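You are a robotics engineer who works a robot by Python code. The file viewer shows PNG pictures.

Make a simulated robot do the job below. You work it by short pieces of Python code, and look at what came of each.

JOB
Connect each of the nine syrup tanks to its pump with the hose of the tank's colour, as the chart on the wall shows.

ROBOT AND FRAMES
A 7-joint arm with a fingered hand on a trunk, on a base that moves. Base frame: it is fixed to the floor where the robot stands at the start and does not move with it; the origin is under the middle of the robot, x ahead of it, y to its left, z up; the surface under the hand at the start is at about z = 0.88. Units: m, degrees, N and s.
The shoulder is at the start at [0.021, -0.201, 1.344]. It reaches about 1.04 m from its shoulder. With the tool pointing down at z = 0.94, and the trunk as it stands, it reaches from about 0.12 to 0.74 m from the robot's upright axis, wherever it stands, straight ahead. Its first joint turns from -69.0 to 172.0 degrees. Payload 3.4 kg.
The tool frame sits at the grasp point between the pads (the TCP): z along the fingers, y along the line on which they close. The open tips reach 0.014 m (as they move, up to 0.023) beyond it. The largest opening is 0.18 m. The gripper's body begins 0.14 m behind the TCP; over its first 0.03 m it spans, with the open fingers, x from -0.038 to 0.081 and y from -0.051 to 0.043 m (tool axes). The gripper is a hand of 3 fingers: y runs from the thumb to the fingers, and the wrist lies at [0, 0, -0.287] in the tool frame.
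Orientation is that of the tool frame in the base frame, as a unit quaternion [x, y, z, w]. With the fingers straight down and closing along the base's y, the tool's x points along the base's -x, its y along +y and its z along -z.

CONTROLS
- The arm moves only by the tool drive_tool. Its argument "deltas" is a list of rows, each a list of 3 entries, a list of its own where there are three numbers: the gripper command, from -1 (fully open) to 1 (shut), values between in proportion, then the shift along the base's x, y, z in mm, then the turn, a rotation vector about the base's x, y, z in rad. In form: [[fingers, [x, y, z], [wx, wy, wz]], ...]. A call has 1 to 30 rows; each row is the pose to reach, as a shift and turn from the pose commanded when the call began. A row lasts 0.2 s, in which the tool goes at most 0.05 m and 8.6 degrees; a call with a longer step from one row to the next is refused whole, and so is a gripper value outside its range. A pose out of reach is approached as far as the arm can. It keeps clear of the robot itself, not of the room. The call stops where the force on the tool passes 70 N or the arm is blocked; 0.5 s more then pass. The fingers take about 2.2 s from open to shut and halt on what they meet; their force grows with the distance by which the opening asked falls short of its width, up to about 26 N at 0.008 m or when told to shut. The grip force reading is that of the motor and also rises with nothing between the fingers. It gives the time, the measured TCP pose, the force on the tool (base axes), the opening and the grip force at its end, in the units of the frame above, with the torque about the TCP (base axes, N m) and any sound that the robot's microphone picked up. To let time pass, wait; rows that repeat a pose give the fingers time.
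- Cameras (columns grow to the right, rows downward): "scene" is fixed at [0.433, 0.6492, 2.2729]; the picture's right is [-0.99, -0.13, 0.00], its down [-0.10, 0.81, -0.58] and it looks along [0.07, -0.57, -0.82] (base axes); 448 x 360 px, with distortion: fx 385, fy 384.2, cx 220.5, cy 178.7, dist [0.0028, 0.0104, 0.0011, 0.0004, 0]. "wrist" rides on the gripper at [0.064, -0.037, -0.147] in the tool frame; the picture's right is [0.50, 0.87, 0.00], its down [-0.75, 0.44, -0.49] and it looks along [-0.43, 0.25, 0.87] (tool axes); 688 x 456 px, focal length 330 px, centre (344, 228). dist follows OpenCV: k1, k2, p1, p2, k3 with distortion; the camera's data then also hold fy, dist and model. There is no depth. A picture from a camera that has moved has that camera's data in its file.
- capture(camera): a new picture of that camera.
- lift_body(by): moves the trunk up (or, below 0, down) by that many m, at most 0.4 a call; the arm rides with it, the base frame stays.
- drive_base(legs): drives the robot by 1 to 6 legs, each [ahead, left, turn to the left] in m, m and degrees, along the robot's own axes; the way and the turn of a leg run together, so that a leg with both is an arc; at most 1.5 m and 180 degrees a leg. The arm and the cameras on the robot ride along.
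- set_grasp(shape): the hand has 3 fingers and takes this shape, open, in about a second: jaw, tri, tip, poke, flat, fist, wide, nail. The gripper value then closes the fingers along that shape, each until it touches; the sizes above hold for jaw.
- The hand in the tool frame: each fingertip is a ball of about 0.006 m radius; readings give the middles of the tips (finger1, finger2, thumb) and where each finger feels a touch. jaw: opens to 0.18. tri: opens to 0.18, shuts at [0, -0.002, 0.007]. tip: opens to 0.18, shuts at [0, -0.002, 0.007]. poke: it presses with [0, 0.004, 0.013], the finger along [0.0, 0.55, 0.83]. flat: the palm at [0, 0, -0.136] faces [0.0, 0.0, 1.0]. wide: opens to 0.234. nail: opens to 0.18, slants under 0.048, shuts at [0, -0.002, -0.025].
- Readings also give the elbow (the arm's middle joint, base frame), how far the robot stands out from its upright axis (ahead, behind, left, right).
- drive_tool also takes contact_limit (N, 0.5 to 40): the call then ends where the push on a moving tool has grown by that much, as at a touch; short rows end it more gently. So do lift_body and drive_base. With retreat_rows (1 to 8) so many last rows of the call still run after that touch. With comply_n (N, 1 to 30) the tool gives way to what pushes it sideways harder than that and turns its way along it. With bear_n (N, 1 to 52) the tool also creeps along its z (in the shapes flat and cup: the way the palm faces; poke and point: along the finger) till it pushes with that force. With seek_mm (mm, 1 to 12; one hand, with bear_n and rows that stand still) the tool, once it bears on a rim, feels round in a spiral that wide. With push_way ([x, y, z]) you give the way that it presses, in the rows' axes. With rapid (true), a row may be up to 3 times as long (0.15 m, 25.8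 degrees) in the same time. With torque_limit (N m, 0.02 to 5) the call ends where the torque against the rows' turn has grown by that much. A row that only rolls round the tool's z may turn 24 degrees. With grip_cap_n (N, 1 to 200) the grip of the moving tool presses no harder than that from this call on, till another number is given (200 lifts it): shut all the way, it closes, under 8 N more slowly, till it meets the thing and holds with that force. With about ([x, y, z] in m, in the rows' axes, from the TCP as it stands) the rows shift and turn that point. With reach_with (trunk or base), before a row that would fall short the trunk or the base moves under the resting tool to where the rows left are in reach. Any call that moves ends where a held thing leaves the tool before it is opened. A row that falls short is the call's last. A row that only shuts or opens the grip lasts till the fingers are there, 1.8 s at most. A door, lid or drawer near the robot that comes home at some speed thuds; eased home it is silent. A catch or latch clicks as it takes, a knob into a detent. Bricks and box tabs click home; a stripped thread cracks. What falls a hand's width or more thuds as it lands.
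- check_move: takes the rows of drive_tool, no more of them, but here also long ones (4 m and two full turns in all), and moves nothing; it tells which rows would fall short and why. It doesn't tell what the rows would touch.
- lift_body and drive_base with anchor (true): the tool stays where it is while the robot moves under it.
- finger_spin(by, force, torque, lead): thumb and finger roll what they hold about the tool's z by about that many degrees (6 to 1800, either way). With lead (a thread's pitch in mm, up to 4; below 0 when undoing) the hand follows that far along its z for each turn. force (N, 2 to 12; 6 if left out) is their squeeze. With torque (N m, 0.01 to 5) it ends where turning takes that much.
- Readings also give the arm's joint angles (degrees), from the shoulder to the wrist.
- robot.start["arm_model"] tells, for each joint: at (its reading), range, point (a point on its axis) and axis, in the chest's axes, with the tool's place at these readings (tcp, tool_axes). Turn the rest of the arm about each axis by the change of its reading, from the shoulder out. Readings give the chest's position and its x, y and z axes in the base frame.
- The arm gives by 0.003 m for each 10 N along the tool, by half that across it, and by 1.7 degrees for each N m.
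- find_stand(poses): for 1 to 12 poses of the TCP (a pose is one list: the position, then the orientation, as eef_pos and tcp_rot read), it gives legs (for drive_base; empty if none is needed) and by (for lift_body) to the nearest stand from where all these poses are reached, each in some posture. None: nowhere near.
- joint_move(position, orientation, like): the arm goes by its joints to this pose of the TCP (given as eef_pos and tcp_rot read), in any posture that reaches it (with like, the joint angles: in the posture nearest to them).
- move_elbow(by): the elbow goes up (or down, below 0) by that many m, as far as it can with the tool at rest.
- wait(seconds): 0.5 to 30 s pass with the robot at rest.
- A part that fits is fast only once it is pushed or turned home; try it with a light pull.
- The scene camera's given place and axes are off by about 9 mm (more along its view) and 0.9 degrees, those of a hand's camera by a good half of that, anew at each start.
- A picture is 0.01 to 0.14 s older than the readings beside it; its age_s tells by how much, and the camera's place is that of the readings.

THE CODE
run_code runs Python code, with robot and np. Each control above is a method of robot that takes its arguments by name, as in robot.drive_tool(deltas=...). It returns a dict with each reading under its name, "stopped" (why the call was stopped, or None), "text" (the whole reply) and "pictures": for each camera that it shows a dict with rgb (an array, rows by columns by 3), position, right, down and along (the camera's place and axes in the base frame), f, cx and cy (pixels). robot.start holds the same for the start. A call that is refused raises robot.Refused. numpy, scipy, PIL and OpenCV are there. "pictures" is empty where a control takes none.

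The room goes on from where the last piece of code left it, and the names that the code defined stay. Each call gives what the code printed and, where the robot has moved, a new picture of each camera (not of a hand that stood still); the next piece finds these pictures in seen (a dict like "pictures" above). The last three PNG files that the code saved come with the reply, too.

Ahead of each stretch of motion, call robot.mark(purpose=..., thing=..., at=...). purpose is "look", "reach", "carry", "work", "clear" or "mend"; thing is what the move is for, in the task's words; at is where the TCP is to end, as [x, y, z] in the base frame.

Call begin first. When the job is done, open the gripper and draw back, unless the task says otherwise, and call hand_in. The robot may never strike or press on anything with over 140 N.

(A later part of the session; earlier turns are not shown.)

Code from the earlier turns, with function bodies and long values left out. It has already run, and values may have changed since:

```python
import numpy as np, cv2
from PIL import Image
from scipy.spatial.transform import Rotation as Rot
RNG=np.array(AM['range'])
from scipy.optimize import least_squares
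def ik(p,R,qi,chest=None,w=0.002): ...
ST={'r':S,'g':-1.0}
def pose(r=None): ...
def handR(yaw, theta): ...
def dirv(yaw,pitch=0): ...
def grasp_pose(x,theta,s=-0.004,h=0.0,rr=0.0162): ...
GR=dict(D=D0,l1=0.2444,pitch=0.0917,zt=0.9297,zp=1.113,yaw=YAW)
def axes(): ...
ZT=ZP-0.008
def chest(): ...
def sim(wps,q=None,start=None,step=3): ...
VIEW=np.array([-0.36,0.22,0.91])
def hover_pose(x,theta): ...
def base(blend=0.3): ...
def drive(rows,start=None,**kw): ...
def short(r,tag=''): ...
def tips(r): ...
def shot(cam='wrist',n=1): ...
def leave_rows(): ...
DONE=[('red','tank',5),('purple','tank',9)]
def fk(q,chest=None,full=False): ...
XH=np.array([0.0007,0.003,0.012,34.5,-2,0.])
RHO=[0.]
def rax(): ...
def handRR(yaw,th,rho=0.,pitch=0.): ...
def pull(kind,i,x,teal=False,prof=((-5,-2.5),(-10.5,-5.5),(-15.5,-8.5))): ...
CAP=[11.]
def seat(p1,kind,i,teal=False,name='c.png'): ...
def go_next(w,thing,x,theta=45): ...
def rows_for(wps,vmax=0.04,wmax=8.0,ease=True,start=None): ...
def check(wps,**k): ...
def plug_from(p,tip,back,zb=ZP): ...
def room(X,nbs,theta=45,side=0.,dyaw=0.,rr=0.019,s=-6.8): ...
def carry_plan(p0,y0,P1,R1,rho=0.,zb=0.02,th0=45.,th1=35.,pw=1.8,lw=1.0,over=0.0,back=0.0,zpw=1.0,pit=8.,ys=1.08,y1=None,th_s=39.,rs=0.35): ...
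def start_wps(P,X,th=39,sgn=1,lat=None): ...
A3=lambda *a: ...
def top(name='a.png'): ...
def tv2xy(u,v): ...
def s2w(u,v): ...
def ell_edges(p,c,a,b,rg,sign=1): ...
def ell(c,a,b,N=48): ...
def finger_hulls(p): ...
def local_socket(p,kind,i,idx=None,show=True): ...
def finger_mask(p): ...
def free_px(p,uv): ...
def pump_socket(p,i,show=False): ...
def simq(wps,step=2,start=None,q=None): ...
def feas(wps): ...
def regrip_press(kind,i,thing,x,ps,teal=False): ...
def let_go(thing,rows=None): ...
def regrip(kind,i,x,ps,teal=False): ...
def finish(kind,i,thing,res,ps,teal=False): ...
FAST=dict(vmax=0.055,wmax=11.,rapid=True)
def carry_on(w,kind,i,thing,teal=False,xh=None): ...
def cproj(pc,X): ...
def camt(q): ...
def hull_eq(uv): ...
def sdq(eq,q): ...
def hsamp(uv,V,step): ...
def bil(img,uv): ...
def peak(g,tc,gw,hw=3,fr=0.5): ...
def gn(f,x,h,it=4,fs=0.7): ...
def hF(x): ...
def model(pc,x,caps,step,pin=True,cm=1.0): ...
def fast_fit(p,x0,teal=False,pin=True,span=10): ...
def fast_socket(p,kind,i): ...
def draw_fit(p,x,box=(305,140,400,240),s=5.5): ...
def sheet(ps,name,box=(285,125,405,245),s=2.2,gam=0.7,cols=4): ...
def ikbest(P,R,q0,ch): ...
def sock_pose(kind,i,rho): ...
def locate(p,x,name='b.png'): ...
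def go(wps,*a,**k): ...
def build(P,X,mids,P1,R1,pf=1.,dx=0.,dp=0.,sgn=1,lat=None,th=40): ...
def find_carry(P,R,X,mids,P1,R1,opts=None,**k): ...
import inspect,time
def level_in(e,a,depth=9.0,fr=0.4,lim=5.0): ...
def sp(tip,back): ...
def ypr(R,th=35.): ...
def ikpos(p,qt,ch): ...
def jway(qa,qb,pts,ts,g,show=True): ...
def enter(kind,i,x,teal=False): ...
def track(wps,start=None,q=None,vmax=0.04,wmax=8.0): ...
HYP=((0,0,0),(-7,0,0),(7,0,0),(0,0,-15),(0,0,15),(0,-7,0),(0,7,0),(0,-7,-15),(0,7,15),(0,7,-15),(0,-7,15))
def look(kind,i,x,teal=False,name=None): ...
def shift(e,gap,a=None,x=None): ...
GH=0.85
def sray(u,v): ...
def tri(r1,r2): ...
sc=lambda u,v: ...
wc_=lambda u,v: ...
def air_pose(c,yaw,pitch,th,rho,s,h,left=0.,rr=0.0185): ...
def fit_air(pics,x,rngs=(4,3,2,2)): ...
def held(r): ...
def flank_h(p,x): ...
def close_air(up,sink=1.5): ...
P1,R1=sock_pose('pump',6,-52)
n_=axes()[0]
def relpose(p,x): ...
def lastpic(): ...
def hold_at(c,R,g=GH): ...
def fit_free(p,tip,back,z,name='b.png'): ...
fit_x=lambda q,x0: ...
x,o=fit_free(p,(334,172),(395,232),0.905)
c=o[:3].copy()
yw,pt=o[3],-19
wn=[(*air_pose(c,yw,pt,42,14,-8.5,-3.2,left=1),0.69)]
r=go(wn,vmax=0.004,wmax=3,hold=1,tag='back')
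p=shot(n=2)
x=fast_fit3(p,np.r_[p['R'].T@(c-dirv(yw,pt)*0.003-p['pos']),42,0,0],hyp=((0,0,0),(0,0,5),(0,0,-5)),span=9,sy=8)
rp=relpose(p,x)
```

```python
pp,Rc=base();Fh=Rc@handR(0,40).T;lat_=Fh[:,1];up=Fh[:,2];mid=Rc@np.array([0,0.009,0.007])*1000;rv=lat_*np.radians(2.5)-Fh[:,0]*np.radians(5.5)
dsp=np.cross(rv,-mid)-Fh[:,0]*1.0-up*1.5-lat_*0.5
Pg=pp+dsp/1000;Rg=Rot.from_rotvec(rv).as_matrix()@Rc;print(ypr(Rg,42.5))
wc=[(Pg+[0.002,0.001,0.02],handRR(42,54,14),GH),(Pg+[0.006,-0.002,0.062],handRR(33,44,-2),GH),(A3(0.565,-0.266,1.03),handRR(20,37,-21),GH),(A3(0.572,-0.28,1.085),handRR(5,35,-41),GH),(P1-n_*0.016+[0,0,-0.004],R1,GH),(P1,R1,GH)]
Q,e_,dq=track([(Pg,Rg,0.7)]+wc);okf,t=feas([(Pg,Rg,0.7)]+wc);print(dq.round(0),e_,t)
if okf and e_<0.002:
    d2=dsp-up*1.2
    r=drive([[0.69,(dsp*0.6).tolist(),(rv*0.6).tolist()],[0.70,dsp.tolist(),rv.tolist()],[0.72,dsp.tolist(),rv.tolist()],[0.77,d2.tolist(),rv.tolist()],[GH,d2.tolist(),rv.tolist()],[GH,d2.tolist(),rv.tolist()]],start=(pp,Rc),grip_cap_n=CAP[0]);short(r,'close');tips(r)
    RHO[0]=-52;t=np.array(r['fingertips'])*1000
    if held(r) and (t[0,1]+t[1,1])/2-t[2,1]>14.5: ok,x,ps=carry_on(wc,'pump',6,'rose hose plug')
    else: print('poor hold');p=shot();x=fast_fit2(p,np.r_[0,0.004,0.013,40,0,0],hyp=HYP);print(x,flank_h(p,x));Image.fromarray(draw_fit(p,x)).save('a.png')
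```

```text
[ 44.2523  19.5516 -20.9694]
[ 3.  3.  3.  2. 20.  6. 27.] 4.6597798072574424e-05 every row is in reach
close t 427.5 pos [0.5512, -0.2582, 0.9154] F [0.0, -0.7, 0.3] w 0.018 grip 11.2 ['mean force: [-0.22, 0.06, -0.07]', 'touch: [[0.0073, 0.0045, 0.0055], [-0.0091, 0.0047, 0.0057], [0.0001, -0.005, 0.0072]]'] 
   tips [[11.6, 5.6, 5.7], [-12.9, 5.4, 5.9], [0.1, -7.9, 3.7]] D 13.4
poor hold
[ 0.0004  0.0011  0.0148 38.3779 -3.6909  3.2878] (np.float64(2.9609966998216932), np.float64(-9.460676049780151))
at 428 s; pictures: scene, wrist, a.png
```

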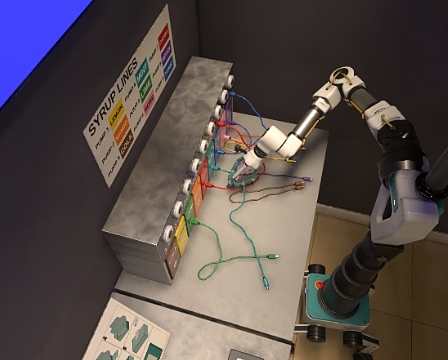

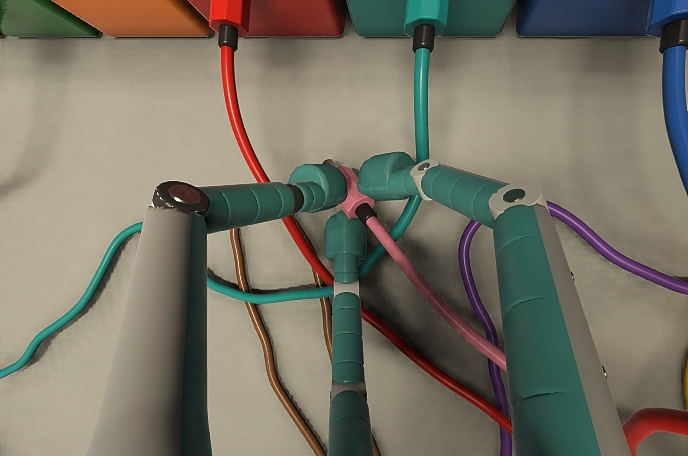

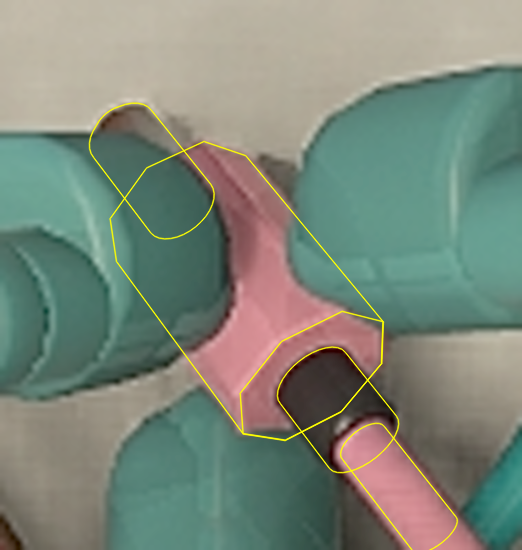

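```python
xh=np.r_[0.0004,0.002,0.0145,36,-2.5,0]
P1b=P1-R1@(xh[:3]-XH[:3])*np.array([1,1,1.])
wc=[(Pg+[0.002,0.001,0.018],handRR(42,54,14),GH),(Pg+[0.006,-0.002,0.062],handRR(33,44,-2),GH),(A3(0.565,-0.266,1.03),handRR(20,37,-21),GH),(A3(0.572,-0.28,1.085),handRR(5,35,-41),GH),(P1b-n_*0.014+[0,0,-0.004],R1,GH),(P1b+n_*0.002,R1,GH)]
FAST0=dict(FAST);FAST['grip_cap_n']=7
try: ok,x,ps=carry_on(wc,'pump',6,'rose hose plug',xh=xh)
finally: FAST.pop('grip_cap_n')
```

```text
go t 431.2 pos [0.6033, -0.302, 1.1279] F [-0.6, -0.5, -1.4] w 0.014 grip 3.3 ['touch: [[0.0085, 0.0042, 0.0071], [-0.0076, 0.0055, 0.0064], [0.0, -0.0037, 0.0079]]'] 
   tips [[13.2, 4.0, 6.8], [-12.1, 4.9, 7.1], [-0.1, -8.8, 5.7]] D 13.2
   cmd-meas [ 0.1 -0.4 -0.1] [41.6, 88.9, -67.7, 124.3, -14.3, -15.8, -29.1]
look t 431.2 x [-0.1  1.6 14.4] [32.4  8.1 -0.9] err [-5.6  5.4  0.8] [ 8.2 -2.8] sock [-0.7  0.   0.5] (28, 38) (130, 0.37) touch [[-8.7, -7.5, 1.8], [-7.7, 8.7, 1.0], [-2.6, 0.3, 8.0]]
shift t 432.9 pos [0.6066, -0.3033, 1.1274] F [0.2, 0.4, -1.0] w 0.0148 grip 0.2 ['touch: [[0.0086, 0.0084, 0.0076], [-0.0079, 0.0086, 0.0083], -]'] STOP: stopped in row 3: the held thing left the tool; the commanded pose is now the measured one
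look t 432.9 x [ 0.6  4.5 13.2] [30.1 10.3 -2.8] err [-6.8  3.  -0.4] [ 6.6 -4.2] sock [-0.7 -0.5  1.1] (23, 39) (174, 0.44) touch [[-8.1, -6.7, -0.5], [-4.7, 9.5, -1.1], None]
slide t 435.3 pos [0.6144, -0.3065, 1.126] F [1.0, 0.5, -0.8] w 0.0143 grip 0.0 ['touch: [[0.0092, 0.0074, 0.0068], [-0.0084, 0.0059, 0.0079], -]'] STOP: stopped in row 6: the force on the tool changed by as much as was asked; the commanded pose now lies on the ro
   tips [[12.1, 5.6, 6.5], [-12.0, 6.3, 6.9], [0.3, -13.6, 7.3]] D 19.5
   travel depth 1.3
look t 435.3 x [ 0.2  4.  14.8] [31.8  8.7  0.1] err [ 3.9 -0.1  1.2] [ 5.  -2.6] sock [-1.   0.2  0.4] (14, 53) (137, 0.4) touch [[-9.9, -7.6, 1.3], [-5.5, 9.6, 2.0], None]
level t 437.0 pos [0.6181, -0.306, 1.1271] F [-2.2, -0.7, -1.2] w 0.0139 grip 0.0 ['touch: [[0.0103, 0.0077, 0.006], [-0.0068, 0.0076, 0.0078], -]'] STOP: stopped in row 4: the force on the tool changed by as much as was asked; the commanded pose now lies on the ro
   tips [[12.3, 7.3, 6.3], [-12.4, 6.9, 8.1], [0.3, -13.6, 7.3]] D 20.7
look t 437.0 x [ 1.2  4.6 14. ] [31.8  6.9 -4.1] err [ 6.2 -0.1  0.8] [ 3.3 -1.8] sock [-0.7 -0.1  1.1] (16, 42) (142, 0.39) touch [[-9.5, -8.0, 1.5], [-5.8, 8.8, 0.7], None]
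   flank height 9.0 along 0.0
on t 438.2 pos [0.6197, -0.3045, 1.1258] F [-7.6, 0.5, -0.3] w 0.0138 grip 0.0 ['touch: [[0.0089, 0.0068, 0.0068], [-0.0071, 0.0065, 0.0071], -]'] 
look t 438.2 x [-0.1  6.9 15.1] [31.2  8.4  4.3] err [ 8.2  2.4 -3. ] [ 4.9 -2.6] sock [-1.1  1.3 -0. ] (17, 75) (141, 0.48) touch [[-8.3, -7.9, 4.3], [-5.6, 7.9, 4.4], None]
regrip t 441.0 pos [0.624, -0.298, 1.1218] F [2.4, -0.4, -0.4] w 0.0204 grip 25.6 ['mean force: [0.81, -0.44, 0.32]', 'touch: [[0.0062, 0.0042, 0.0048], [-0.0056, 0.0041, 0.0049], [0.0002, -0.0126, 0.0058]]'] 
   tips [[8.7, 6.5, 6.1], [-7.6, 5.4, 5.7], [-0.5, -15.0, 5.8]] D 20.9
look t 441.0 x [ 1.3 -1.8  3.2] [30.9  5.7  2. ] err [ 6.3 -1.   2.6] [ 1.9 -2.4] sock [-0.7  0.7  0.5] (15, 45) (149, 0.33) touch [[-2.2, -4.7, -6.0], [-0.8, 7.0, -5.9], [7.9, 0.3, 7.9]]
   flank height -5.21321161014731
press t 443.1 pos [0.6298, -0.2998, 1.1219] F [-5.8, -1.5, 0.2] w 0.0216 grip 26.2 ['touch: [[0.0071, 0.0067, 0.0051], [-0.0039, 0.0072, 0.0055], [-0.0003, -0.0085, 0.0049]]'] STOP: stopped in row 8: the force on the tool changed by as much as was asked; the commanded pose now lies on the ro
   tips [[8.9, 7.6, 5.6], [-6.2, 8.9, 5.2], [-0.1, -12.1, 3.2]] D 20.4
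NO SNAP
NOT DONE
at 443 s; pictures: scene, wrist, a.png
```

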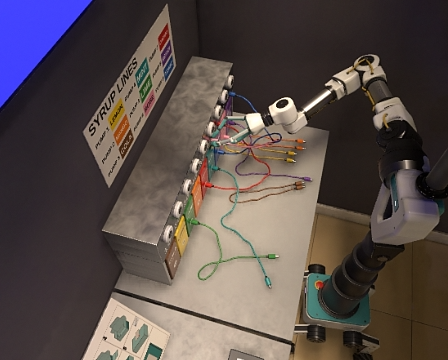

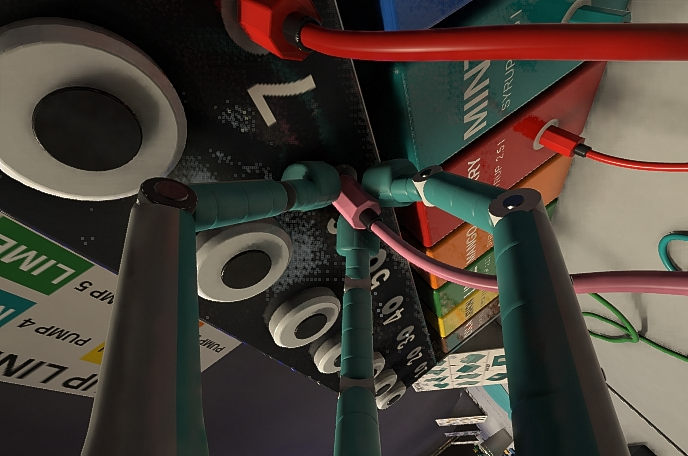

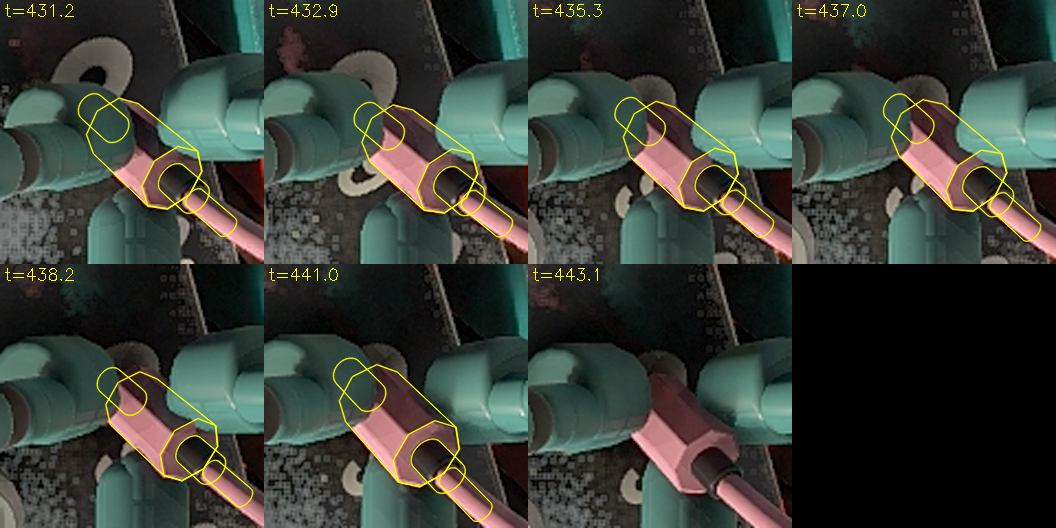

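```python
print(ST['r']['text']);p,sk,x,e,a=look('pump',6,np.r_[0.001,0,0.003,31,5,0],False,'a.png');n_,l_,u_=rax()
pp,Rm=pose();print([(((pp+Rm@np.array(t))-sk)@np.stack([n_,l_,u_],1)*1000).round(1) for t in ST['r']['fingertips']])
```

```text
time: 443.1
eef_pos: [0.6298, -0.2998, 1.1219]
tcp_rot: [-0.347, 0.755, -0.063, 0.553]
ft_force: [-5.8, -1.5, 0.2]
moment: [-0.02, -0.02, -0.09]
gripper_width: 0.0216
grip_force: 26.2
shape: jaw
fingertips: [[0.0089, 0.0076, 0.0056], [-0.0062, 0.0089, 0.0052], [-0.0001, -0.0121, 0.0032]]
touch: [[0.0071, 0.0067, 0.0051], [-0.0039, 0.0072, 0.0055], [-0.0003, -0.0085, 0.0049]]
joint angles: [44.3, 83.7, -67.5, 125.1, 1.5, -24.1, -42.5]
elbow: [0.084, -0.5799, 1.2834]
joints allow a turn about the tool's z of: [340.0, -140.0]
trunk travel left (down, up): [-0.433, 0.11]
robot x, y, heading: [-0.0002, -0.0017, 0.1]
stands out: [0.647, 0.258, 0.238, 0.663]
chest position: [0.0031, -0.0084, 1.3274]
chest axes: [[1.0, 0.0002, -0.0075], [-0.0002, 1.0, 0.0061], [0.0075, -0.0061, 1.0]]
stopped in row 8: the force on the tool changed by as much as was asked; the commanded pose now lies on the row's line, as far along as the tool got
look t 443.1 x [2.  1.9 2. ] [31.8  4.9 -2.1] err [ 7.9 -0.8  2.3] [ 1.1 -1.8] sock [-1.1  1.1  1.2] (12, 58) (128, 0.37) touch [[-0.4, -5.1, -5.7], [0.7, 5.8, -6.3], [8.1, 1.6, 7.3]]
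[array([-17.7,  -9.7,  -4.6]), array([-17.7,   5.5,  -5.3]), array([-8.2, -1.4, 13.2])]
at 443 s; pictures: a.png
```

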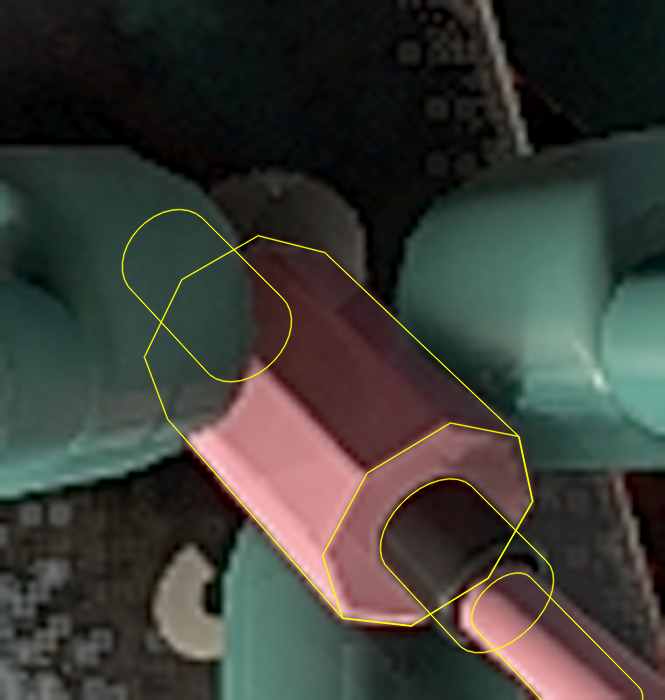

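```python
def press2(kind,i,thing,p,x,e,a,ps,teal=False):
    n,l,u=rax();Z=[0,0,0];h,s_=flank_h(p,x);print('   flank height',h,'along',s_)
    if h is None or h>1.5 or s_>-2.2 or e[0]<4: print('poor regrip');return False,x
    ex=float(np.clip(6.0-e[0],0,3));prof=[(f+ex*min(1,(j+1)/2),k) for j,(f,k) in enumerate([(0.8,0),(2.5,0.1),(5.5,0.7),(9.5,1.7),(13.5,2.8),(17,3.8),(19.5,4.4),(21,4.8)])]
    lat=float(np.clip(np.radians(a[0]+2)*25,-2.5,2.5))
    r=drive([[1,(n*f+u*k+l*lat*min(1,(j+1)/2)).tolist(),Z] for j,(f,k) in enumerate(prof)],contact_limit=21,grip_cap_n=200);short(r,'press');tips(r)
    if 'snap' not in r['text']: ps.append(shot());print('NO SNAP');return False,x
    if r['stopped'] and 'left the tool' in r['stopped']: ps.append(shot());print('snapped, fingers slipped off');return True,x
    p,sk,x,e=pull(kind,i,x,teal,((-5,-2.5),(-10,-5),(-14,-7)));ps.append(p);return True,x
ps=[p];robot.mark(purpose='work',thing='rose hose plug',at=(pose()[0]).tolist())
p,x,e,a=regrip('pump',6,x,ps);ok,x=press2('pump',6,'rose hose plug',p,x,e,a,ps)
sheet(ps[-8:],'a.png',cols=min(4,len(ps)),s=2.2,box=(285,125,405,245));print(ok)
```

```text
regrip t 445.2 pos [0.6235, -0.3029, 1.1248] F [1.7, -1.1, 0.6] w 0.0142 grip 25.8 ['mean force: [0.78, 0.71, -0.39]', 'touch: [[0.0096, 0.0072, 0.007], [-0.008, 0.0064, 0.0065], [-0.0006, -0.0058, 0.0085]]'] 
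   tips [[13.3, 6.0, 7.3], [-11.6, 6.4, 7.8], [0.5, -9.5, 5.4]] D 15.7
look t 445.2 x [1.  3.1 9. ] [32.9  5.8 -2.3] err [ 8.4 -0.5  1.4] [ 2.3 -0.5] sock [-0.5  1.   0.4] (13, 59) (146, 0.34) touch [[-4.8, -8.2, -2.3], [-3.0, 9.3, -1.4], [4.5, 1.1, 7.8]]
   flank height -0.8113098831848065 along -3.86213239398309
press t 447.8 pos [0.6337, -0.3116, 1.1314] F [-7.3, -3.2, 3.1] w 0.0095 grip 5.1 ['touch: [-, [-0.0055, 0.0001, 0.0046], -]', 'heard: snap'] STOP: stopped in row 8: the force on the tool changed by as much as was asked; the commanded pose now lies on the ro
   tips [[5.1, -1.1, 3.2], [-6.0, 0.5, 3.8], [0.0, 8.4, -2.2]] D -8.7
pull t 449.1 pos [0.6264, -0.3064, 1.1282] F [1.4, -8.0, 6.8] w 0.005 grip 4.9 ['touch: [-, -, [-0.0009, 0.0013, 0.0059]]'] 
look t 449.1 x [-0.5  3.  17.4] [ 33.1  -3.  -16.9] err [19.4 -3.   2.6] [-6.3 -0. ] sock [-0.6 -0.7  1.6] (0, 86) (7, 0.36) touch [None, None, [-8.7, -0.0, 7.7]]
   pull 2.4 N, depth 19.4
True
at 449 s; pictures: scene, wrist, a.png
```

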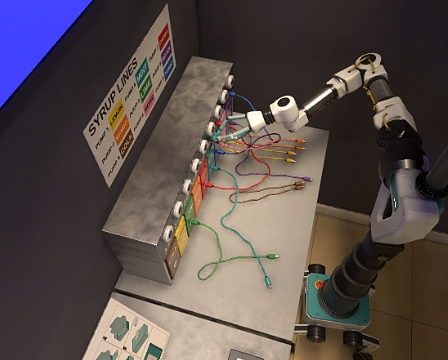

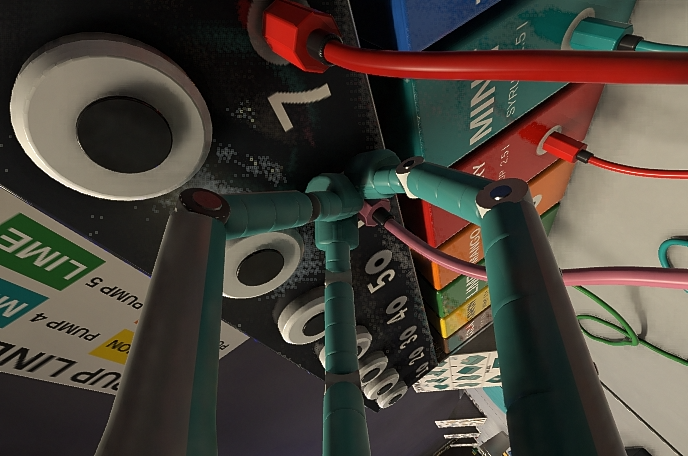

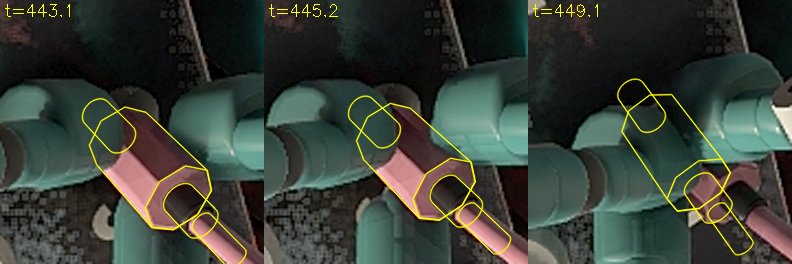

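```python
p1_=let_go('rose hose plug',[(1,-2,7),(0.9,-5,13),(0.78,-12,18),(0.69,-22,23),(0.69,-32,26)]);seat(p1_,'pump',6);top()
```

```text
let go t 450.9 pos [0.5892, -0.3186, 1.1412] F [-0.5, -0.6, 0.0] w 0.0281 grip 0.1 []
at 451 s; pictures: scene, wrist, c.png, a.png
```

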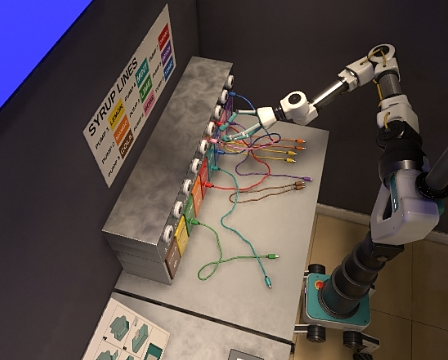

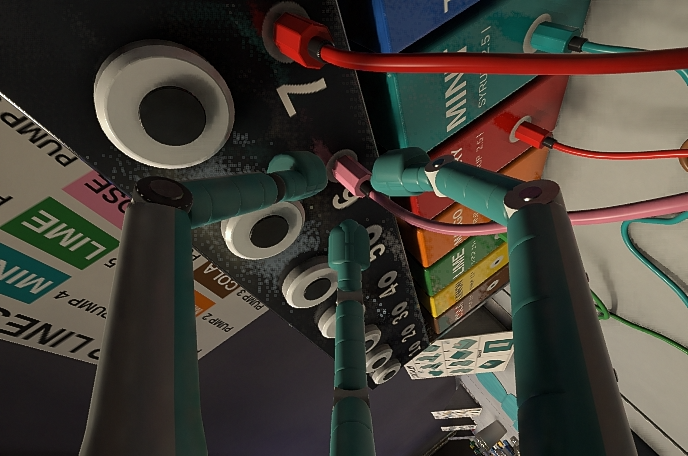

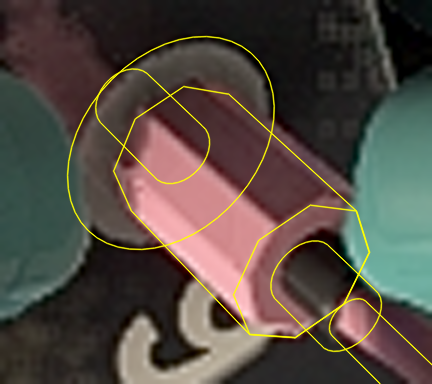

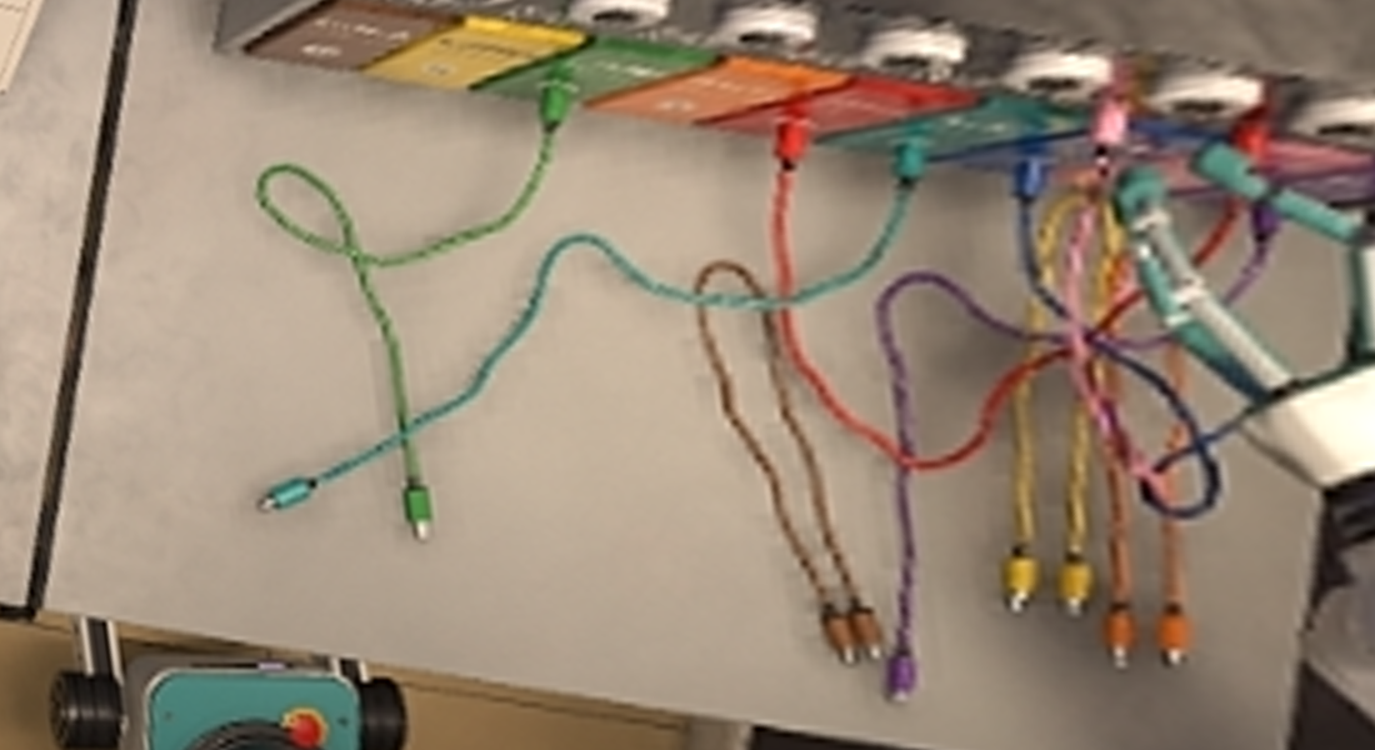

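```python
DONE.append(('pink','pump',6))
xoA=sp((1121,664),(1120,606));xoB=sp((1175,664),(1173,606));xyA=sp((1016,609),(1022,548));xyB=sp((1074,612),(1076,552));print(xoA,xoB,xyA,xyB)
print('room A',room(xoA,[xoB,xyB]),'room B',room(xoB,[xoA]))
q0=np.array(ST['r']['joint angles']);print(q0);H,RH=hover_pose(xoA,45)
for qi in ([60,80,-90,100,-60,95,-125],[40,70,-70,90,-70,95,-125],[80,80,-110,90,-50,95,-125]):
    qb,e_=ik(H,RH,np.array(qi,float),chest());print(qb.round(0),round(e_,4),fk(qb,chest(),True)[2][3].round(2))
for xo in (xoA,xoB):
    P,R=grasp_pose(xo,45);print(ik(P,R,qb,chest())[0].round(0))
```

```text
[  0.277   -0.5022 180.9645] [  0.2781  -0.5439 181.9293] [  0.3187  -0.4233 174.5303] [  0.3176  -0.4669 178.1382]
room A [np.float64(3.9), np.float64(-4.9)] room B [np.float64(3.9)]
[ 41.3  93.  -66.8 128.5  -8.3 -19.  -30.9]
[  67.   69.  -86.   76.  -90.  115. -172.] 0.0421 [ 0.17 -0.55  1.26]
[  67.   69.  -86.   76.  -90.  115. -172.] 0.0421 [ 0.17 -0.55  1.26]
[  67.   69.  -86.   76.  -90.  114. -172.] 0.0421 [ 0.17 -0.55  1.26]
[  67.   71.  -93.   76.  -90.  108. -172.]
[  79.   72. -108.   75.  -90.  103. -172.]
at 451 s; pictures: none, as the robot has not moved
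```

```python
print([j['range'] for j in robot.start['arm_model']['joints']] if 'joints' in robot.start['arm_model'] else robot.start['arm_model'])
def scan(P,R,N=60,seed=0):
    rs=np.random.RandomState(seed);out=[];ch=chest()
    for k in range(N):
        qi=np.array([rs.uniform(0,150),rs.uniform(10,130),rs.uniform(-140,0),90,rs.uniform(-160,160),rs.choice([-90,90]),rs.uniform(-160,160)])
        q,e=ik(P,R,qi,ch,w=0.0003)
        if e<1e-3: out.append((q,fk(q,ch,True)[2][3]))
    return out
P,R=grasp_pose(xoB,45);o_=scan(P,R)
for q,el in sorted(o_,key=lambda a:(np.sign(a[0][5]),a[0][4])): print(q.round(0),el.round(2))
```

```text
{'at': [111.69, 32.42, -65.76, 109.95, 121.95, -115.09, -1.24], 'range': [[-66.0, 170.0], [-23.0, 147.0], [-147.0, 147.0], [2.0, 144.0], [-164.0, 164.0], [-115.0, 115.0], [-172.0, 172.0]], 'point': [[0.0163, -0.1214, 0.001], [0.0163, -0.1963, 0.0013], [0.1068, -0.2581, 0.0377], [0.3275, -0.3775, 0.1408], [0.3562, -0.282, 0.2041], [0.4263, -0.0641, 0.3059], [0.4268, -0.0644, 0.2509]], 'axis': [[0.0, -1.0, 0.0034], [0.3721, -0.0032, -0.9282], [0.7835, -0.5351, 0.3159], [-0.5436, -0.344, 0.7656], [0.0157, 0.9079, 0.419], [0.9997, -0.0214, 0.0089], [0.0088, -0.0058, -0.9999]], 'slides': [False, False, False, False, False, False, False], 'tcp': [0.4289, -0.0658, 0.0187], 'tool_axes': [[-1.0, -0.0003, -0.0088], [-0.0002, 1.0, -0.0058], [0.0088, -0.0058, -0.9999]]}
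[  46.   -0.   62.   68.  -79. -115.  -67.] [ 0.3  -0.23  1.06]
[  46.   -0.   62.   68.  -79. -115.  -67.] [ 0.3  -0.23  1.06]
[  46.   -0.   62.   68.  -79. -115.  -67.] [ 0.3  -0.23  1.06]
[  48.   71.  -68.   92.   90. -115.   19.] [ 0.14 -0.56  1.23]
[  49.   72.  -69.   92.   90. -115.   19.] [ 0.14 -0.56  1.23]
[  57.   72.  -79.   92.   93. -112.   19.] [ 0.15 -0.56  1.25]
[  62.   72.  -86.   92.   94. -110.   19.] [ 0.15 -0.56  1.26]
[  66.   72.  -91.   92.   95. -109.   18.] [ 0.15 -0.56  1.26]
[  67.   72.  -92.   92.   96. -109.   18.] [ 0.16 -0.56  1.27]
[  77.   72. -105.   91.   99. -105.   18.] [ 0.16 -0.56  1.28]
[  82.   71. -112.   91.  100. -103.   18.] [ 0.17 -0.56  1.29]
[  90.   70. -122.   91.  103. -100.   17.] [ 0.18 -0.56  1.31]
[  92.   69. -125.   91.  104. -100.   17.] [ 0.18 -0.55  1.31]
[  93.   69. -126.   91.  104.  -99.   17.] [ 0.18 -0.55  1.31]
[  93.   69. -126.   91.  104.  -99.   17.] [ 0.18 -0.55  1.31]
[  93.   69. -126.   91.  104.  -99.   17.] [ 0.18 -0.55  1.31]
[ 57.  -6.  78.  91.  78. 101.  91.] [ 0.35 -0.2   1.12]
[ 54.  -5.  74.  91.  81. 105.  90.] [ 0.34 -0.2   1.1 ]
[ 45.  -2.  64.  92.  90. 115.  89.] [ 0.3  -0.22  1.06]
[ 45.  -2.  64.  92.  90. 115.  89.] [ 0.3  -0.22  1.06]
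[ 45.  -2.  64.  92.  90. 115.  89.] [ 0.3  -0.22  1.06]
at 451 s; pictures: none, as the robot has not moved
```

```python
def ikm(P,R,qi,ch,ez=None):
    lo=RNG[:,0].copy()-25;hi=RNG[:,1].copy()+25
    def f(q):
        pp,RR,J,_=fk(q,ch,True);m=np.maximum(0,12-np.minimum(q-RNG[:,0],RNG[:,1]-q))
        return np.r_[(pp-P)*30,3*Rot.from_matrix(RR@R.T).as_rotvec(),0.001*m,0.0003*np.radians(q-qi),0 if ez is None else (J[3][2]-ez)*1.0]
    q=least_squares(f,qi,bounds=(lo,hi),x_scale=30).x;return q,np.minimum(q-RNG[:,0],RNG[:,1]-q).min(),fk(q,ch,True)[2][3]
c0,C0=chest()
for nm,xo in (('oB',xoB),('yA',xyA),('b1',np.r_[0.275,-0.286,200])):
  for dz in (0,0.1):
    for yw in (xo[2],170,160):
        P,R=grasp_pose(np.r_[xo[:2],yw],45);ch=(c0+[0,0,dz],C0)
        a1=ikm(P,R,np.array([70,70,-95,76,-85,105,-168.]),ch);a2=ikm(P,R,np.array([70,70,-95,76,-85,105,-168.]),ch,1.27+dz)
        print(nm,dz,round(yw),a1[0].round(0),round(a1[1]),a1[2].round(2),'| usual elbow',a2[0][3:].round(0),round(a2[1]))
```

```text
oB 0 182 [  78.   70. -109.   68.  -86.  105. -184.] -12 [ 0.18 -0.55  1.28] | usual elbow [  68.  -88.  106. -184.] -12
oB 0 170 [  72.   71. -103.   62.  -81.  106. -180.] -8 [ 0.17 -0.56  1.27] | usual elbow [  62.  -81.  106. -180.] -8
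oB 0 160 [  67.   72.  -97.   58.  -77.  106. -177.] -5 [ 0.16 -0.56  1.26] | usual elbow [  58.  -74.  105. -177.] -5
oB 0.1 182 [  59.   62.  -95.   55.  -90.   99. -189.] -17 [ 0.2  -0.53  1.31] | usual elbow [  56.  -66.   85. -191.] -19
oB 0.1 170 [  50.   62.  -81.   48.  -90.  102. -186.] -14 [ 0.19 -0.53  1.29] | usual elbow [  50.  -54.   86. -190.] -18
oB 0.1 160 [  46.   61.  -75.   42.  -87.  104. -183.] -11 [ 0.18 -0.53  1.28] | usual elbow [  46.  -44.   87. -189.] -17
yA 0 175 [  75.   62. -105.   72.  -77.  104. -166.] 6 [ 0.22 -0.53  1.26] | usual elbow [  72.  -75.  103. -167.] 5
yA 0 170 [  74.   63. -104.   71.  -75.  104. -164.] 8 [ 0.21 -0.53  1.26] | usual elbow [  71.  -73.  102. -165.] 7
yA 0 160 [  70.   66. -100.   69.  -71.  103. -160.] 12 [ 0.19 -0.54  1.26] | usual elbow [  69.  -67.  100. -161.] 11
yA 0.1 175 [  54.   55.  -84.   59.  -89.  103. -171.] 1 [ 0.22 -0.5   1.28] | usual elbow [  61.  -55.   84. -177.] -5
yA 0.1 170 [  52.   56.  -81.   58.  -88.  103. -169.] 3 [ 0.21 -0.5   1.28] | usual elbow [  60.  -52.   84. -176.] -4
yA 0.1 160 [  47.   57.  -74.   55.  -85.  103. -165.] 7 [ 0.2  -0.51  1.27] | usual elbow [  58.  -45.   83. -173.] -1
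b1 0 200 [  76.   50. -108.   95.  -82.  103. -154.] 12 [ 0.28 -0.48  1.25] | usual elbow [  95.  -79.   99. -154.] 16
b1 0 170 [  66.   61.  -95.   90.  -74.   99. -142.] 16 [ 0.22 -0.52  1.23] | usual elbow [  91.  -67.   92. -144.] 23
b1 0 160 [  65.   65.  -94.   90.  -70.   95. -138.] 20 [ 0.19 -0.54  1.24] | usual elbow [  91.  -64.   89. -140.] 26
b1 0.1 200 [  61.   45. -100.   83.  -92.  100. -159.] 13 [ 0.27 -0.46  1.28] | usual elbow [  84.  -69.   79. -162.] 8
b1 0.1 170 [  58.   54.  -96.   79.  -78.   92. -148.] 23 [ 0.23 -0.5   1.29] | usual elbow [  80.  -55.   74. -156.] 8
b1 0.1 160 [  56.   58.  -95.   79.  -73.   88. -145.] 27 [ 0.21 -0.51  1.29] | usual elbow [  81.  -51.   72. -153.] 8
at 451 s; pictures: none, as the robot has not moved
```

```python
for dz in (0,-0.06,-0.12):
  for th in (45,50):
    for yw,ro in ((181,0),(174,0),(174,-4)):
        P,_=grasp_pose(xoA,th);R=handRR(yw,th,ro);ch=(c0+[0,0,dz],C0)
        a1=ikm(P,R,np.array([70,70,-95,76,-85,105,-168.]),ch)
        print(dz,th,yw,ro,a1[0].round(0),round(a1[1]),a1[2].round(2))
print([[room(xoA,[xoB,xyB],th,0,dy,0.0185,-6.8) for dy in (0,-7,-14)] for th in (45,50)])
```

```text
0 45 181 0 [  76.   70. -107.   74.  -84.  105. -177.] -5 [ 0.18 -0.55  1.28]
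0 45 174 0 [  73.   70. -103.   71.  -82.  105. -175.] -3 [ 0.17 -0.56  1.27]
0 45 174 -4 [  76.   70. -107.   72.  -82.  104. -171.] 1 [ 0.18 -0.55  1.28]
0 50 181 0 [  69.   74.  -96.   79.  -88.  104. -176.] -4 [ 0.15 -0.56  1.27]
0 50 174 0 [  65.   74.  -90.   76.  -86.  104. -173.] -1 [ 0.14 -0.57  1.27]
0 50 174 -4 [  69.   74.  -96.   78.  -87.  103. -169.] 3 [ 0.15 -0.56  1.27]
-0.06 45 181 0 [  97.   71. -126.   79.  -79.  106. -177.] -5 [ 0.17 -0.56  1.26]
-0.06 45 174 0 [  95.   72. -124.   76.  -76.  106. -174.] -2 [ 0.16 -0.56  1.26]
-0.06 45 174 -4 [  99.   71. -129.   77.  -76.  105. -170.] 2 [ 0.17 -0.56  1.27]
-0.06 50 181 0 [  96.   76. -120.   83.  -82.  105. -175.] -3 [ 0.14 -0.57  1.26]
-0.06 50 174 0 [  93.   77. -118.   81.  -79.  105. -172.] 0 [ 0.14 -0.57  1.26]
-0.06 50 174 -4 [  98.   75. -123.   82.  -80.  104. -168.] 4 [ 0.15 -0.57  1.26]
-0.12 45 181 0 [ 112.   72. -136.   82.  -76.  111. -176.] -4 [ 0.16 -0.56  1.24]
-0.12 45 174 0 [ 112.   73. -136.   79.  -73.  111. -173.] -1 [ 0.15 -0.57  1.23]
-0.12 45 174 -4 [ 112.   72. -137.   81.  -75.  111. -169.] 3 [ 0.16 -0.56  1.23]
-0.12 50 181 0 [ 116.   76. -136.   86.  -79.  109. -174.] -2 [ 0.13 -0.57  1.23]
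-0.12 50 174 0 [ 116.   77. -136.   84.  -76.  109. -171.] 1 [ 0.13 -0.57  1.23]
-0.12 50 174 -4 [ 116.   76. -136.   85.  -78.  109. -167.] 5 [ 0.13 -0.57  1.23]
[[[np.float64(4.1), np.float64(-4.7)], [np.float64(1.6), np.float64(-3.4)], [np.float64(-1.3), np.float64(-1.4)]], [[np.float64(4.4), np.float64(-3.0)], [np.float64(1.8), np.float64(-2.0)], [np.float64(-0.7), np.float64(-0.2)]]]
at 451 s; pictures: none, as the robot has not moved
```

```python
for ro in (-15,-25,-35,-45):
    P1,R1=sock_pose('tank',4,ro)
    for ez in (None,1.2,1.26,1.32):
        a1=ikm(P1,R1,np.array([60,70,-90,110,160,35,125.]),(c0,C0),ez);print(ro,ez,a1[0].round(0),round(a1[1]),a1[2].round(2))
```

```text
-15 None [  2. -12.   6. 119. 180.  65.   3.] -16 [ 0.06 -0.13  0.95]
-15 1.2 [ 50.  46. -69. 118. 189.  70.  89.] -25 [ 0.25 -0.46  1.15]
-15 1.26 [ 58.  47. -79. 118. 189.  70.  96.] -25 [ 0.27 -0.46  1.18]
-15 1.32 [ 66.  46. -89. 118. 189.  70. 103.] -25 [ 0.29 -0.46  1.21]
-25 None [ 103.   32. -136.  118.  189.   61.  150.] -25 [ 0.36 -0.39  1.38]
-25 1.2 [ 63.  50. -85. 118. 189.  61. 109.] -25 [ 0.26 -0.48  1.2 ]
-25 1.26 [  79.   48. -105.  118.  189.   61.  122.] -25 [ 0.3  -0.47  1.26]
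-25 1.32 [  93.   41. -121.  118.  189.   61.  135.] -25 [ 0.33 -0.44  1.32]
-35 None [ 101.   36. -137.  120.  179.   58.  161.] -15 [ 0.34 -0.41  1.36]
-35 1.2 [ 60.  54. -84. 118. 185.  52. 118.] -21 [ 0.24 -0.5   1.2 ]
-35 1.26 [  78.   51. -106.  119.  183.   54.  133.] -19 [ 0.28 -0.48  1.26]
-35 1.32 [  93.   44. -125.  119.  180.   56.  149.] -16 [ 0.32 -0.45  1.32]
-45 None [  92.   46. -128.  120.  169.   53.  163.] -5 [ 0.31 -0.46  1.32]
-45 1.2 [ 59.  56. -85. 118. 178.  45. 131.] -14 [ 0.23 -0.51  1.2 ]
-45 1.26 [  78.   53. -109.  119.  173.   49.  148.] -9 [ 0.27 -0.49  1.26]
-45 1.32 [  93.   45. -129.  120.  169.   54.  164.] -5 [ 0.31 -0.46  1.32]
at 451 s; pictures: none, as the robot has not moved
```

```python
H,RH=hover_pose(xoB,45);p0,Rc=pose();print(H)
w=[(A3(0.555,-0.31,1.165),handRR(338,38,-25),0.69),(A3(0.52,-0.33,1.165),handRR(305,45,-5),0.7),(A3(0.47,-0.39,1.15),handRR(268,54,0),0.7),(A3(0.39,-0.47,1.11),handRR(230,56,0),0.7),(A3(0.32,-0.525,1.04),handRR(198,52,0),0.7),(H+[-0.004,0,0.035],handRR(185,47,0),0.7),(H,RH,0.7)]
Q,e_,dq=track(w);print(Q[::3].round(0),e_,dq.round(0),feas(w));sim(w)
```

```text
[ 0.3037 -0.5269  0.9374]
[[  41.   93.  -67.  128.   -8.  -19.  -31.]
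 [  45.   88.  -59.  143.   22.  -54.  -65.]
 [  32.   44.  -28.  144.   17. -115.  -96.]
 [  99.   58.  -98.  139.   56. -115.  -48.]
 [ 111.   55. -108.  131.   77. -115.  -31.]
 [ 117.   58. -115.  123.   90. -115.  -18.]
 [ 119.   65. -121.  119.   96. -115.   -4.]
 [ 119.   71. -126.  113.  100. -115.    7.]
 [ 111.   73. -130.  103.  104. -108.   18.]] 0.1337763316602138 [108.  27. 119.   7.  24.  46.  36.] (False, 'would fall short: row 6, 7, 8, 9, 10, 11, 12, 13, 14, 15, 16, 17, 18, 19, 20, 21, 22, 23, 24, 25, 26 (row 6: joint 2, 4 at its end (1 is at the shoulder); short by 0.008 m and 7.0 degrees; another posture of the arm reaches the last pose; with reach_with the robot looks for a place from which the rows are in reach)')
26 rows; ik err 0.005; wrist-rack 0.112; elbow-wall 0.122; wrist-wall 0.248; elbow-rack 0.366; joint margin 0 end q [ 101.   67. -131.   92.  108. -102.   18.]
at 451 s; pictures: scene, wrist
```

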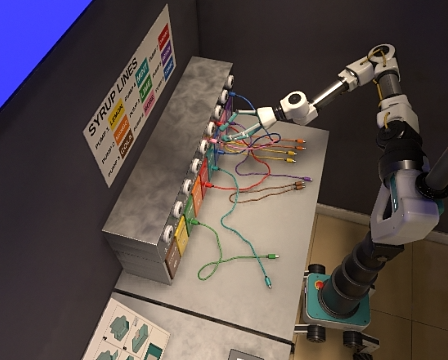

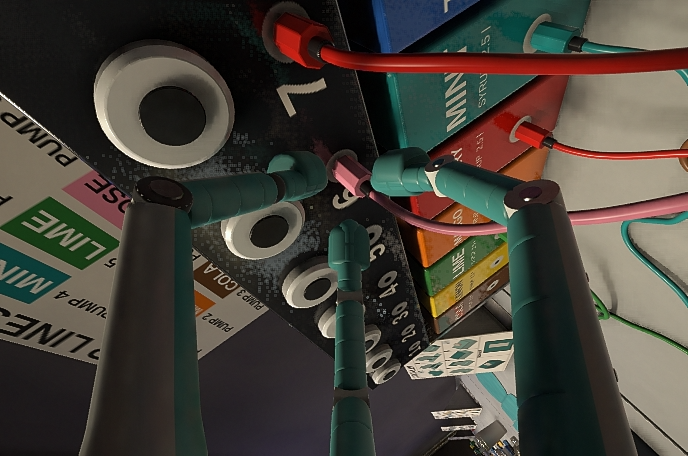

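```python
qb=ik(H,RH,np.array([75,72,-100,100,100,-105,18.]),chest())[0];print(qb.round(0))
wj=jway(q0,qb,[(0.555,-0.325,1.15),(0.515,-0.35,1.14),(0.465,-0.40,1.12),(0.40,-0.46,1.09),(0.34,-0.51,1.04),(0.308,-0.527,0.985)],[0.1,0.26,0.45,0.64,0.82,0.95],0.7)
w=wj+[(H,RH,0.7)];Q,e_,dq=track(w);print(Q[::3].round(0),e_,dq.round(0),feas(w));sim(w)
```

```text
[  78.   71.  -99.   93.  100. -111.   21.]
[ 0.555 -0.325  1.15 ] yaw/roll/pitch [-20. -59. -10.] q [ 46.  98. -70. 137.   3. -28. -26.] el [ 0.01 -0.59  1.35] wr [ 0.3  -0.38  1.28]
[ 0.515 -0.35   1.14 ] yaw/roll/pitch [-35. -66. -26.] q [ 53.  99. -73. 144.  20. -43. -17.] el [ 0.   -0.59  1.35] wr [ 0.29 -0.37  1.3 ]
[ 0.465 -0.4    1.12 ] yaw/roll/pitch [-60. -64. -42.] q [ 63.  98. -76. 144.  41. -61.  -8.] el [ 0.01 -0.59  1.34] wr [ 0.31 -0.38  1.32]
[ 0.4  -0.46  1.09] yaw/roll/pitch [-97. -46. -52.] q [ 73. 100. -78. 144.  61. -78.   2.] el [-0.01 -0.59  1.34] wr [ 0.31 -0.41  1.34]
[ 0.34 -0.51  1.04] yaw/roll/pitch [-144.  -14.  -48.] q [ 80.  97. -83. 134.  81. -95.  12.] el [ 0.   -0.59  1.33] wr [ 0.35 -0.45  1.32]
[ 0.308 -0.527  0.985] yaw/roll/pitch [-171.    1.  -26.] q [  82.   84.  -93.  111.   95. -107.   18.] el [ 0.09 -0.58  1.31] wr [ 0.44 -0.51  1.24]
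[[ 41.  93. -67. 128.  -8. -19. -31.]
 [ 41.  99. -66. 140.   4. -31. -22.]
 [  9. 116. -40. 144.   3. -34.  16.]
 [ -1. 139. -38. 144.   2. -27.  53.]
 [ -2. 147. -41. 144.  26. -18.  51.]
 [ -9. 147. -29. 140.  87. -29.  17.]
 [-21. 138. -17. 125. 114. -50.   6.]
 [-45. 136.  -2. 103. 130. -68.   4.]] 0.04823329898395079 [17. 11. 13.  9. 37.  7. 24.] (False, 'would fall short: row 12, 13, 14, 15 (row 12: joint 2, 4 at its end (1 is at the shoulder); short by 0.027 m and 8.0 degrees; another posture of the arm reaches the last pose; with reach_with the robot looks for a place from which the rows are in reach)')
23 rows; ik err 0.046; wrist-rack 0.112; elbow-wall 0.114; wrist-wall 0.248; elbow-rack 0.333; joint margin 0 end q [-62. 138.   6.  89. 136. -77.   3.]
at 451 s; pictures: scene, wrist
```

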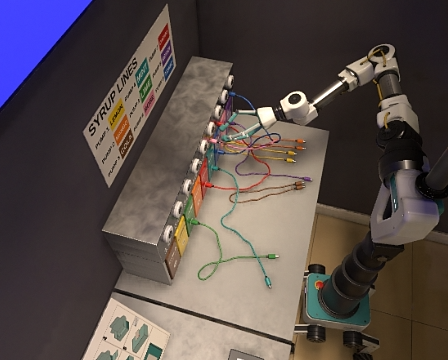

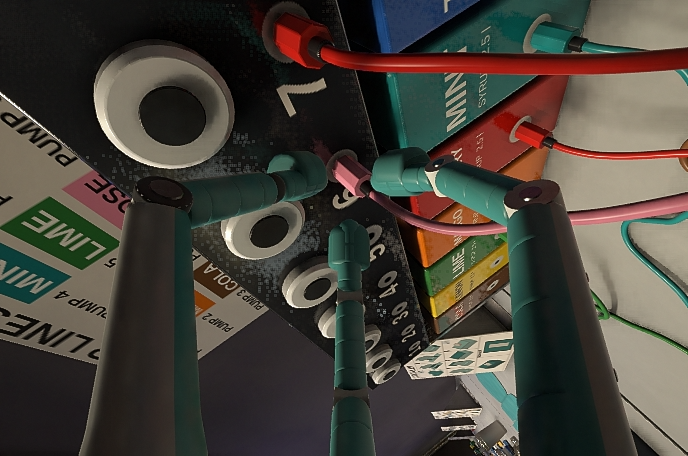

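```python
HP=np.array([[0,0,0.007,0.02],[0.055,0.032,-0.06,0.015],[-0.055,0.032,-0.06,0.015],[0,-0.062,-0.06,0.015],[0,0,-0.16,0.05],[0.064,-0.037,-0.147,0.03],[0,0,-0.24,0.045],[0,0,-0.287,0.06]])
HOSE_L=[(-0.62,-0.17)]  # spans along l of the hanging loops
def hose_top(Pn):
    n,l=axes();d=GR['D']-Pn@n;ll=Pn@l;z=1.135-3.0*np.maximum(d-0.08,0)**2;out=np.full(len(Pn),ZT)
    for a,b in HOSE_L:
        off=np.maximum(np.maximum(a-ll,ll-b),0);out=np.maximum(out,z-off*4)
    return out
def plan_j(qa,qb,N=6,free=(1,1),clear=0.025,ez=1.28,extra=None,init=None):
    ch=chest();n,l=axes();qa=np.array(qa,float);qb=np.array(qb,float);Q0=np.array([qa+(qb-qa)*t for t in np.arange(1,N+1)/(N+1)]) if init is None else init
    Pa=fk(qa,ch)[0];Pb=fk(qb,ch)[0]
    def f(v):
        Q=np.vstack([qa,v.reshape(N,7),qb]);res=[np.radians(np.diff(Q,axis=0)).ravel()*0.25,np.radians(np.diff(Q,2,axis=0)).ravel()*0.5];Ps=[Pa]
        for k in range(1,N+1):
            p_,R_,J,_=fk(Q[k],ch,True);Ps.append(p_);Pn=p_+HP[:,:3]@R_.T;wk=free[0] if k==1 else free[1] if k==N else 1
            res+=[np.maximum(0,hose_top(Pn)+clear+HP[:,3]-Pn[:,2])*12*wk,np.maximum(0,0.075+HP[:,3]-(GR['D']-Pn@n))*15*wk,np.maximum(0,0.045+HP[:,3]-(Pn@l+0.696))*20,np.maximum(0,9-np.minimum(Q[k]-RNG[:,0],RNG[:,1]-Q[k]))*0.06,[(J[3][2]-ez)*1.5]]
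            if extra: res.append(np.atleast_1d(extra(k/(N+1),p_,R_)))
        Ps=np.array(Ps+[Pb]);res+=[np.diff(Ps,axis=0).ravel()*1.5,np.diff(Ps,2,axis=0).ravel()*3]
        return np.concatenate([np.atleast_1d(a) for a in res])
    Q=least_squares(f,Q0.ravel(),x_scale=20,max_nfev=60).x.reshape(N,7);out=[]
    for q in Q:
        p_,R_,J,_=fk(q,ch,True);Pn=p_+HP[:,:3]@R_.T;print(p_.round(3),'ypr',ypr(R_).round(0),q.round(0),'clear %.3f'%(Pn[:,2]-HP[:,3]-hose_top(Pn)).min(),'el',J[3].round(2));out.append((p_,R_,0.7))
    return out
qh=ik(H+[-0.003,0,0.03],RH,qb,chest())[0];t0=time.time()
wj=plan_j(q0,qh,free=(0.4,0.4));print(time.time()-t0)
w=wj+[(H+[-0.003,0,0.03],RH,0.7),(H,RH,0.7)];Q,e_,dq=track(w);print(Q[::3].round(0),e_,dq.round(0),feas(w));sim(w)
```

```text
[ 0.556 -0.385  1.17 ] ypr [-26. -76. -25.] [ 59. 103. -77. 135.  26. -23. -22.] clear 0.012 el [-0.02 -0.59  1.36]
[ 0.529 -0.448  1.182] ypr [-34. -99. -48.] [ 77. 108. -83. 136.  56. -32. -12.] clear 0.024 el [-0.06 -0.58  1.35]
[ 0.484 -0.488  1.176] ypr [ -36. -116.  -69.] [ 90. 111. -85. 135.  77. -48.  -3.] clear 0.025 el [-0.09 -0.57  1.33]
[ 0.43  -0.511  1.152] ypr [-101.  -63.  -88.] [ 98. 111. -85. 131.  91. -67.   5.] clear 0.025 el [-0.09 -0.57  1.31]
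[ 0.375 -0.523  1.11 ] ypr [169.  20. -68.] [ 99. 106. -86. 124.  99. -86.  12.] clear 0.025 el [-0.05 -0.58  1.32]
[ 0.329 -0.528  1.05 ] ypr [174.  11. -41.] [  93.   93.  -90.  112.  103. -103.   19.] clear 0.011 el [ 0.03 -0.59  1.33]
6.213042497634888
[[ 41.  93. -67. 128.  -8. -19. -31.]
 [ 43.  99. -67. 131.   2. -19. -19.]
 [ 43. 106. -64. 134.  18. -19.  -8.]
 [ 43. 111. -62. 135.  34. -18.   3.]
 [ 37. 119. -55. 135.  54. -17.  10.]
 [ 32. 126. -46. 134.  93. -22.   1.]
 [ 32. 125. -41. 128. 114. -42.  -1.]
 [ 20. 120. -31. 120. 119. -62.   5.]
 [ -9. 114.  -9. 110. 118. -80.  11.]
 [-48. 125.  10.  98. 124. -85.  11.]] 9.67420454107441e-06 [14.  5.  9.  6. 18.  8.  9.] (True, 'every row is in reach')
29 rows; ik err 0.000; wrist-rack 0.112; elbow-wall 0.114; wrist-wall 0.178; elbow-rack 0.444; joint margin 0 end q [  72.   71.  -92.   93.   99. -113.   21.]
at 451 s; pictures: scene, wrist
```

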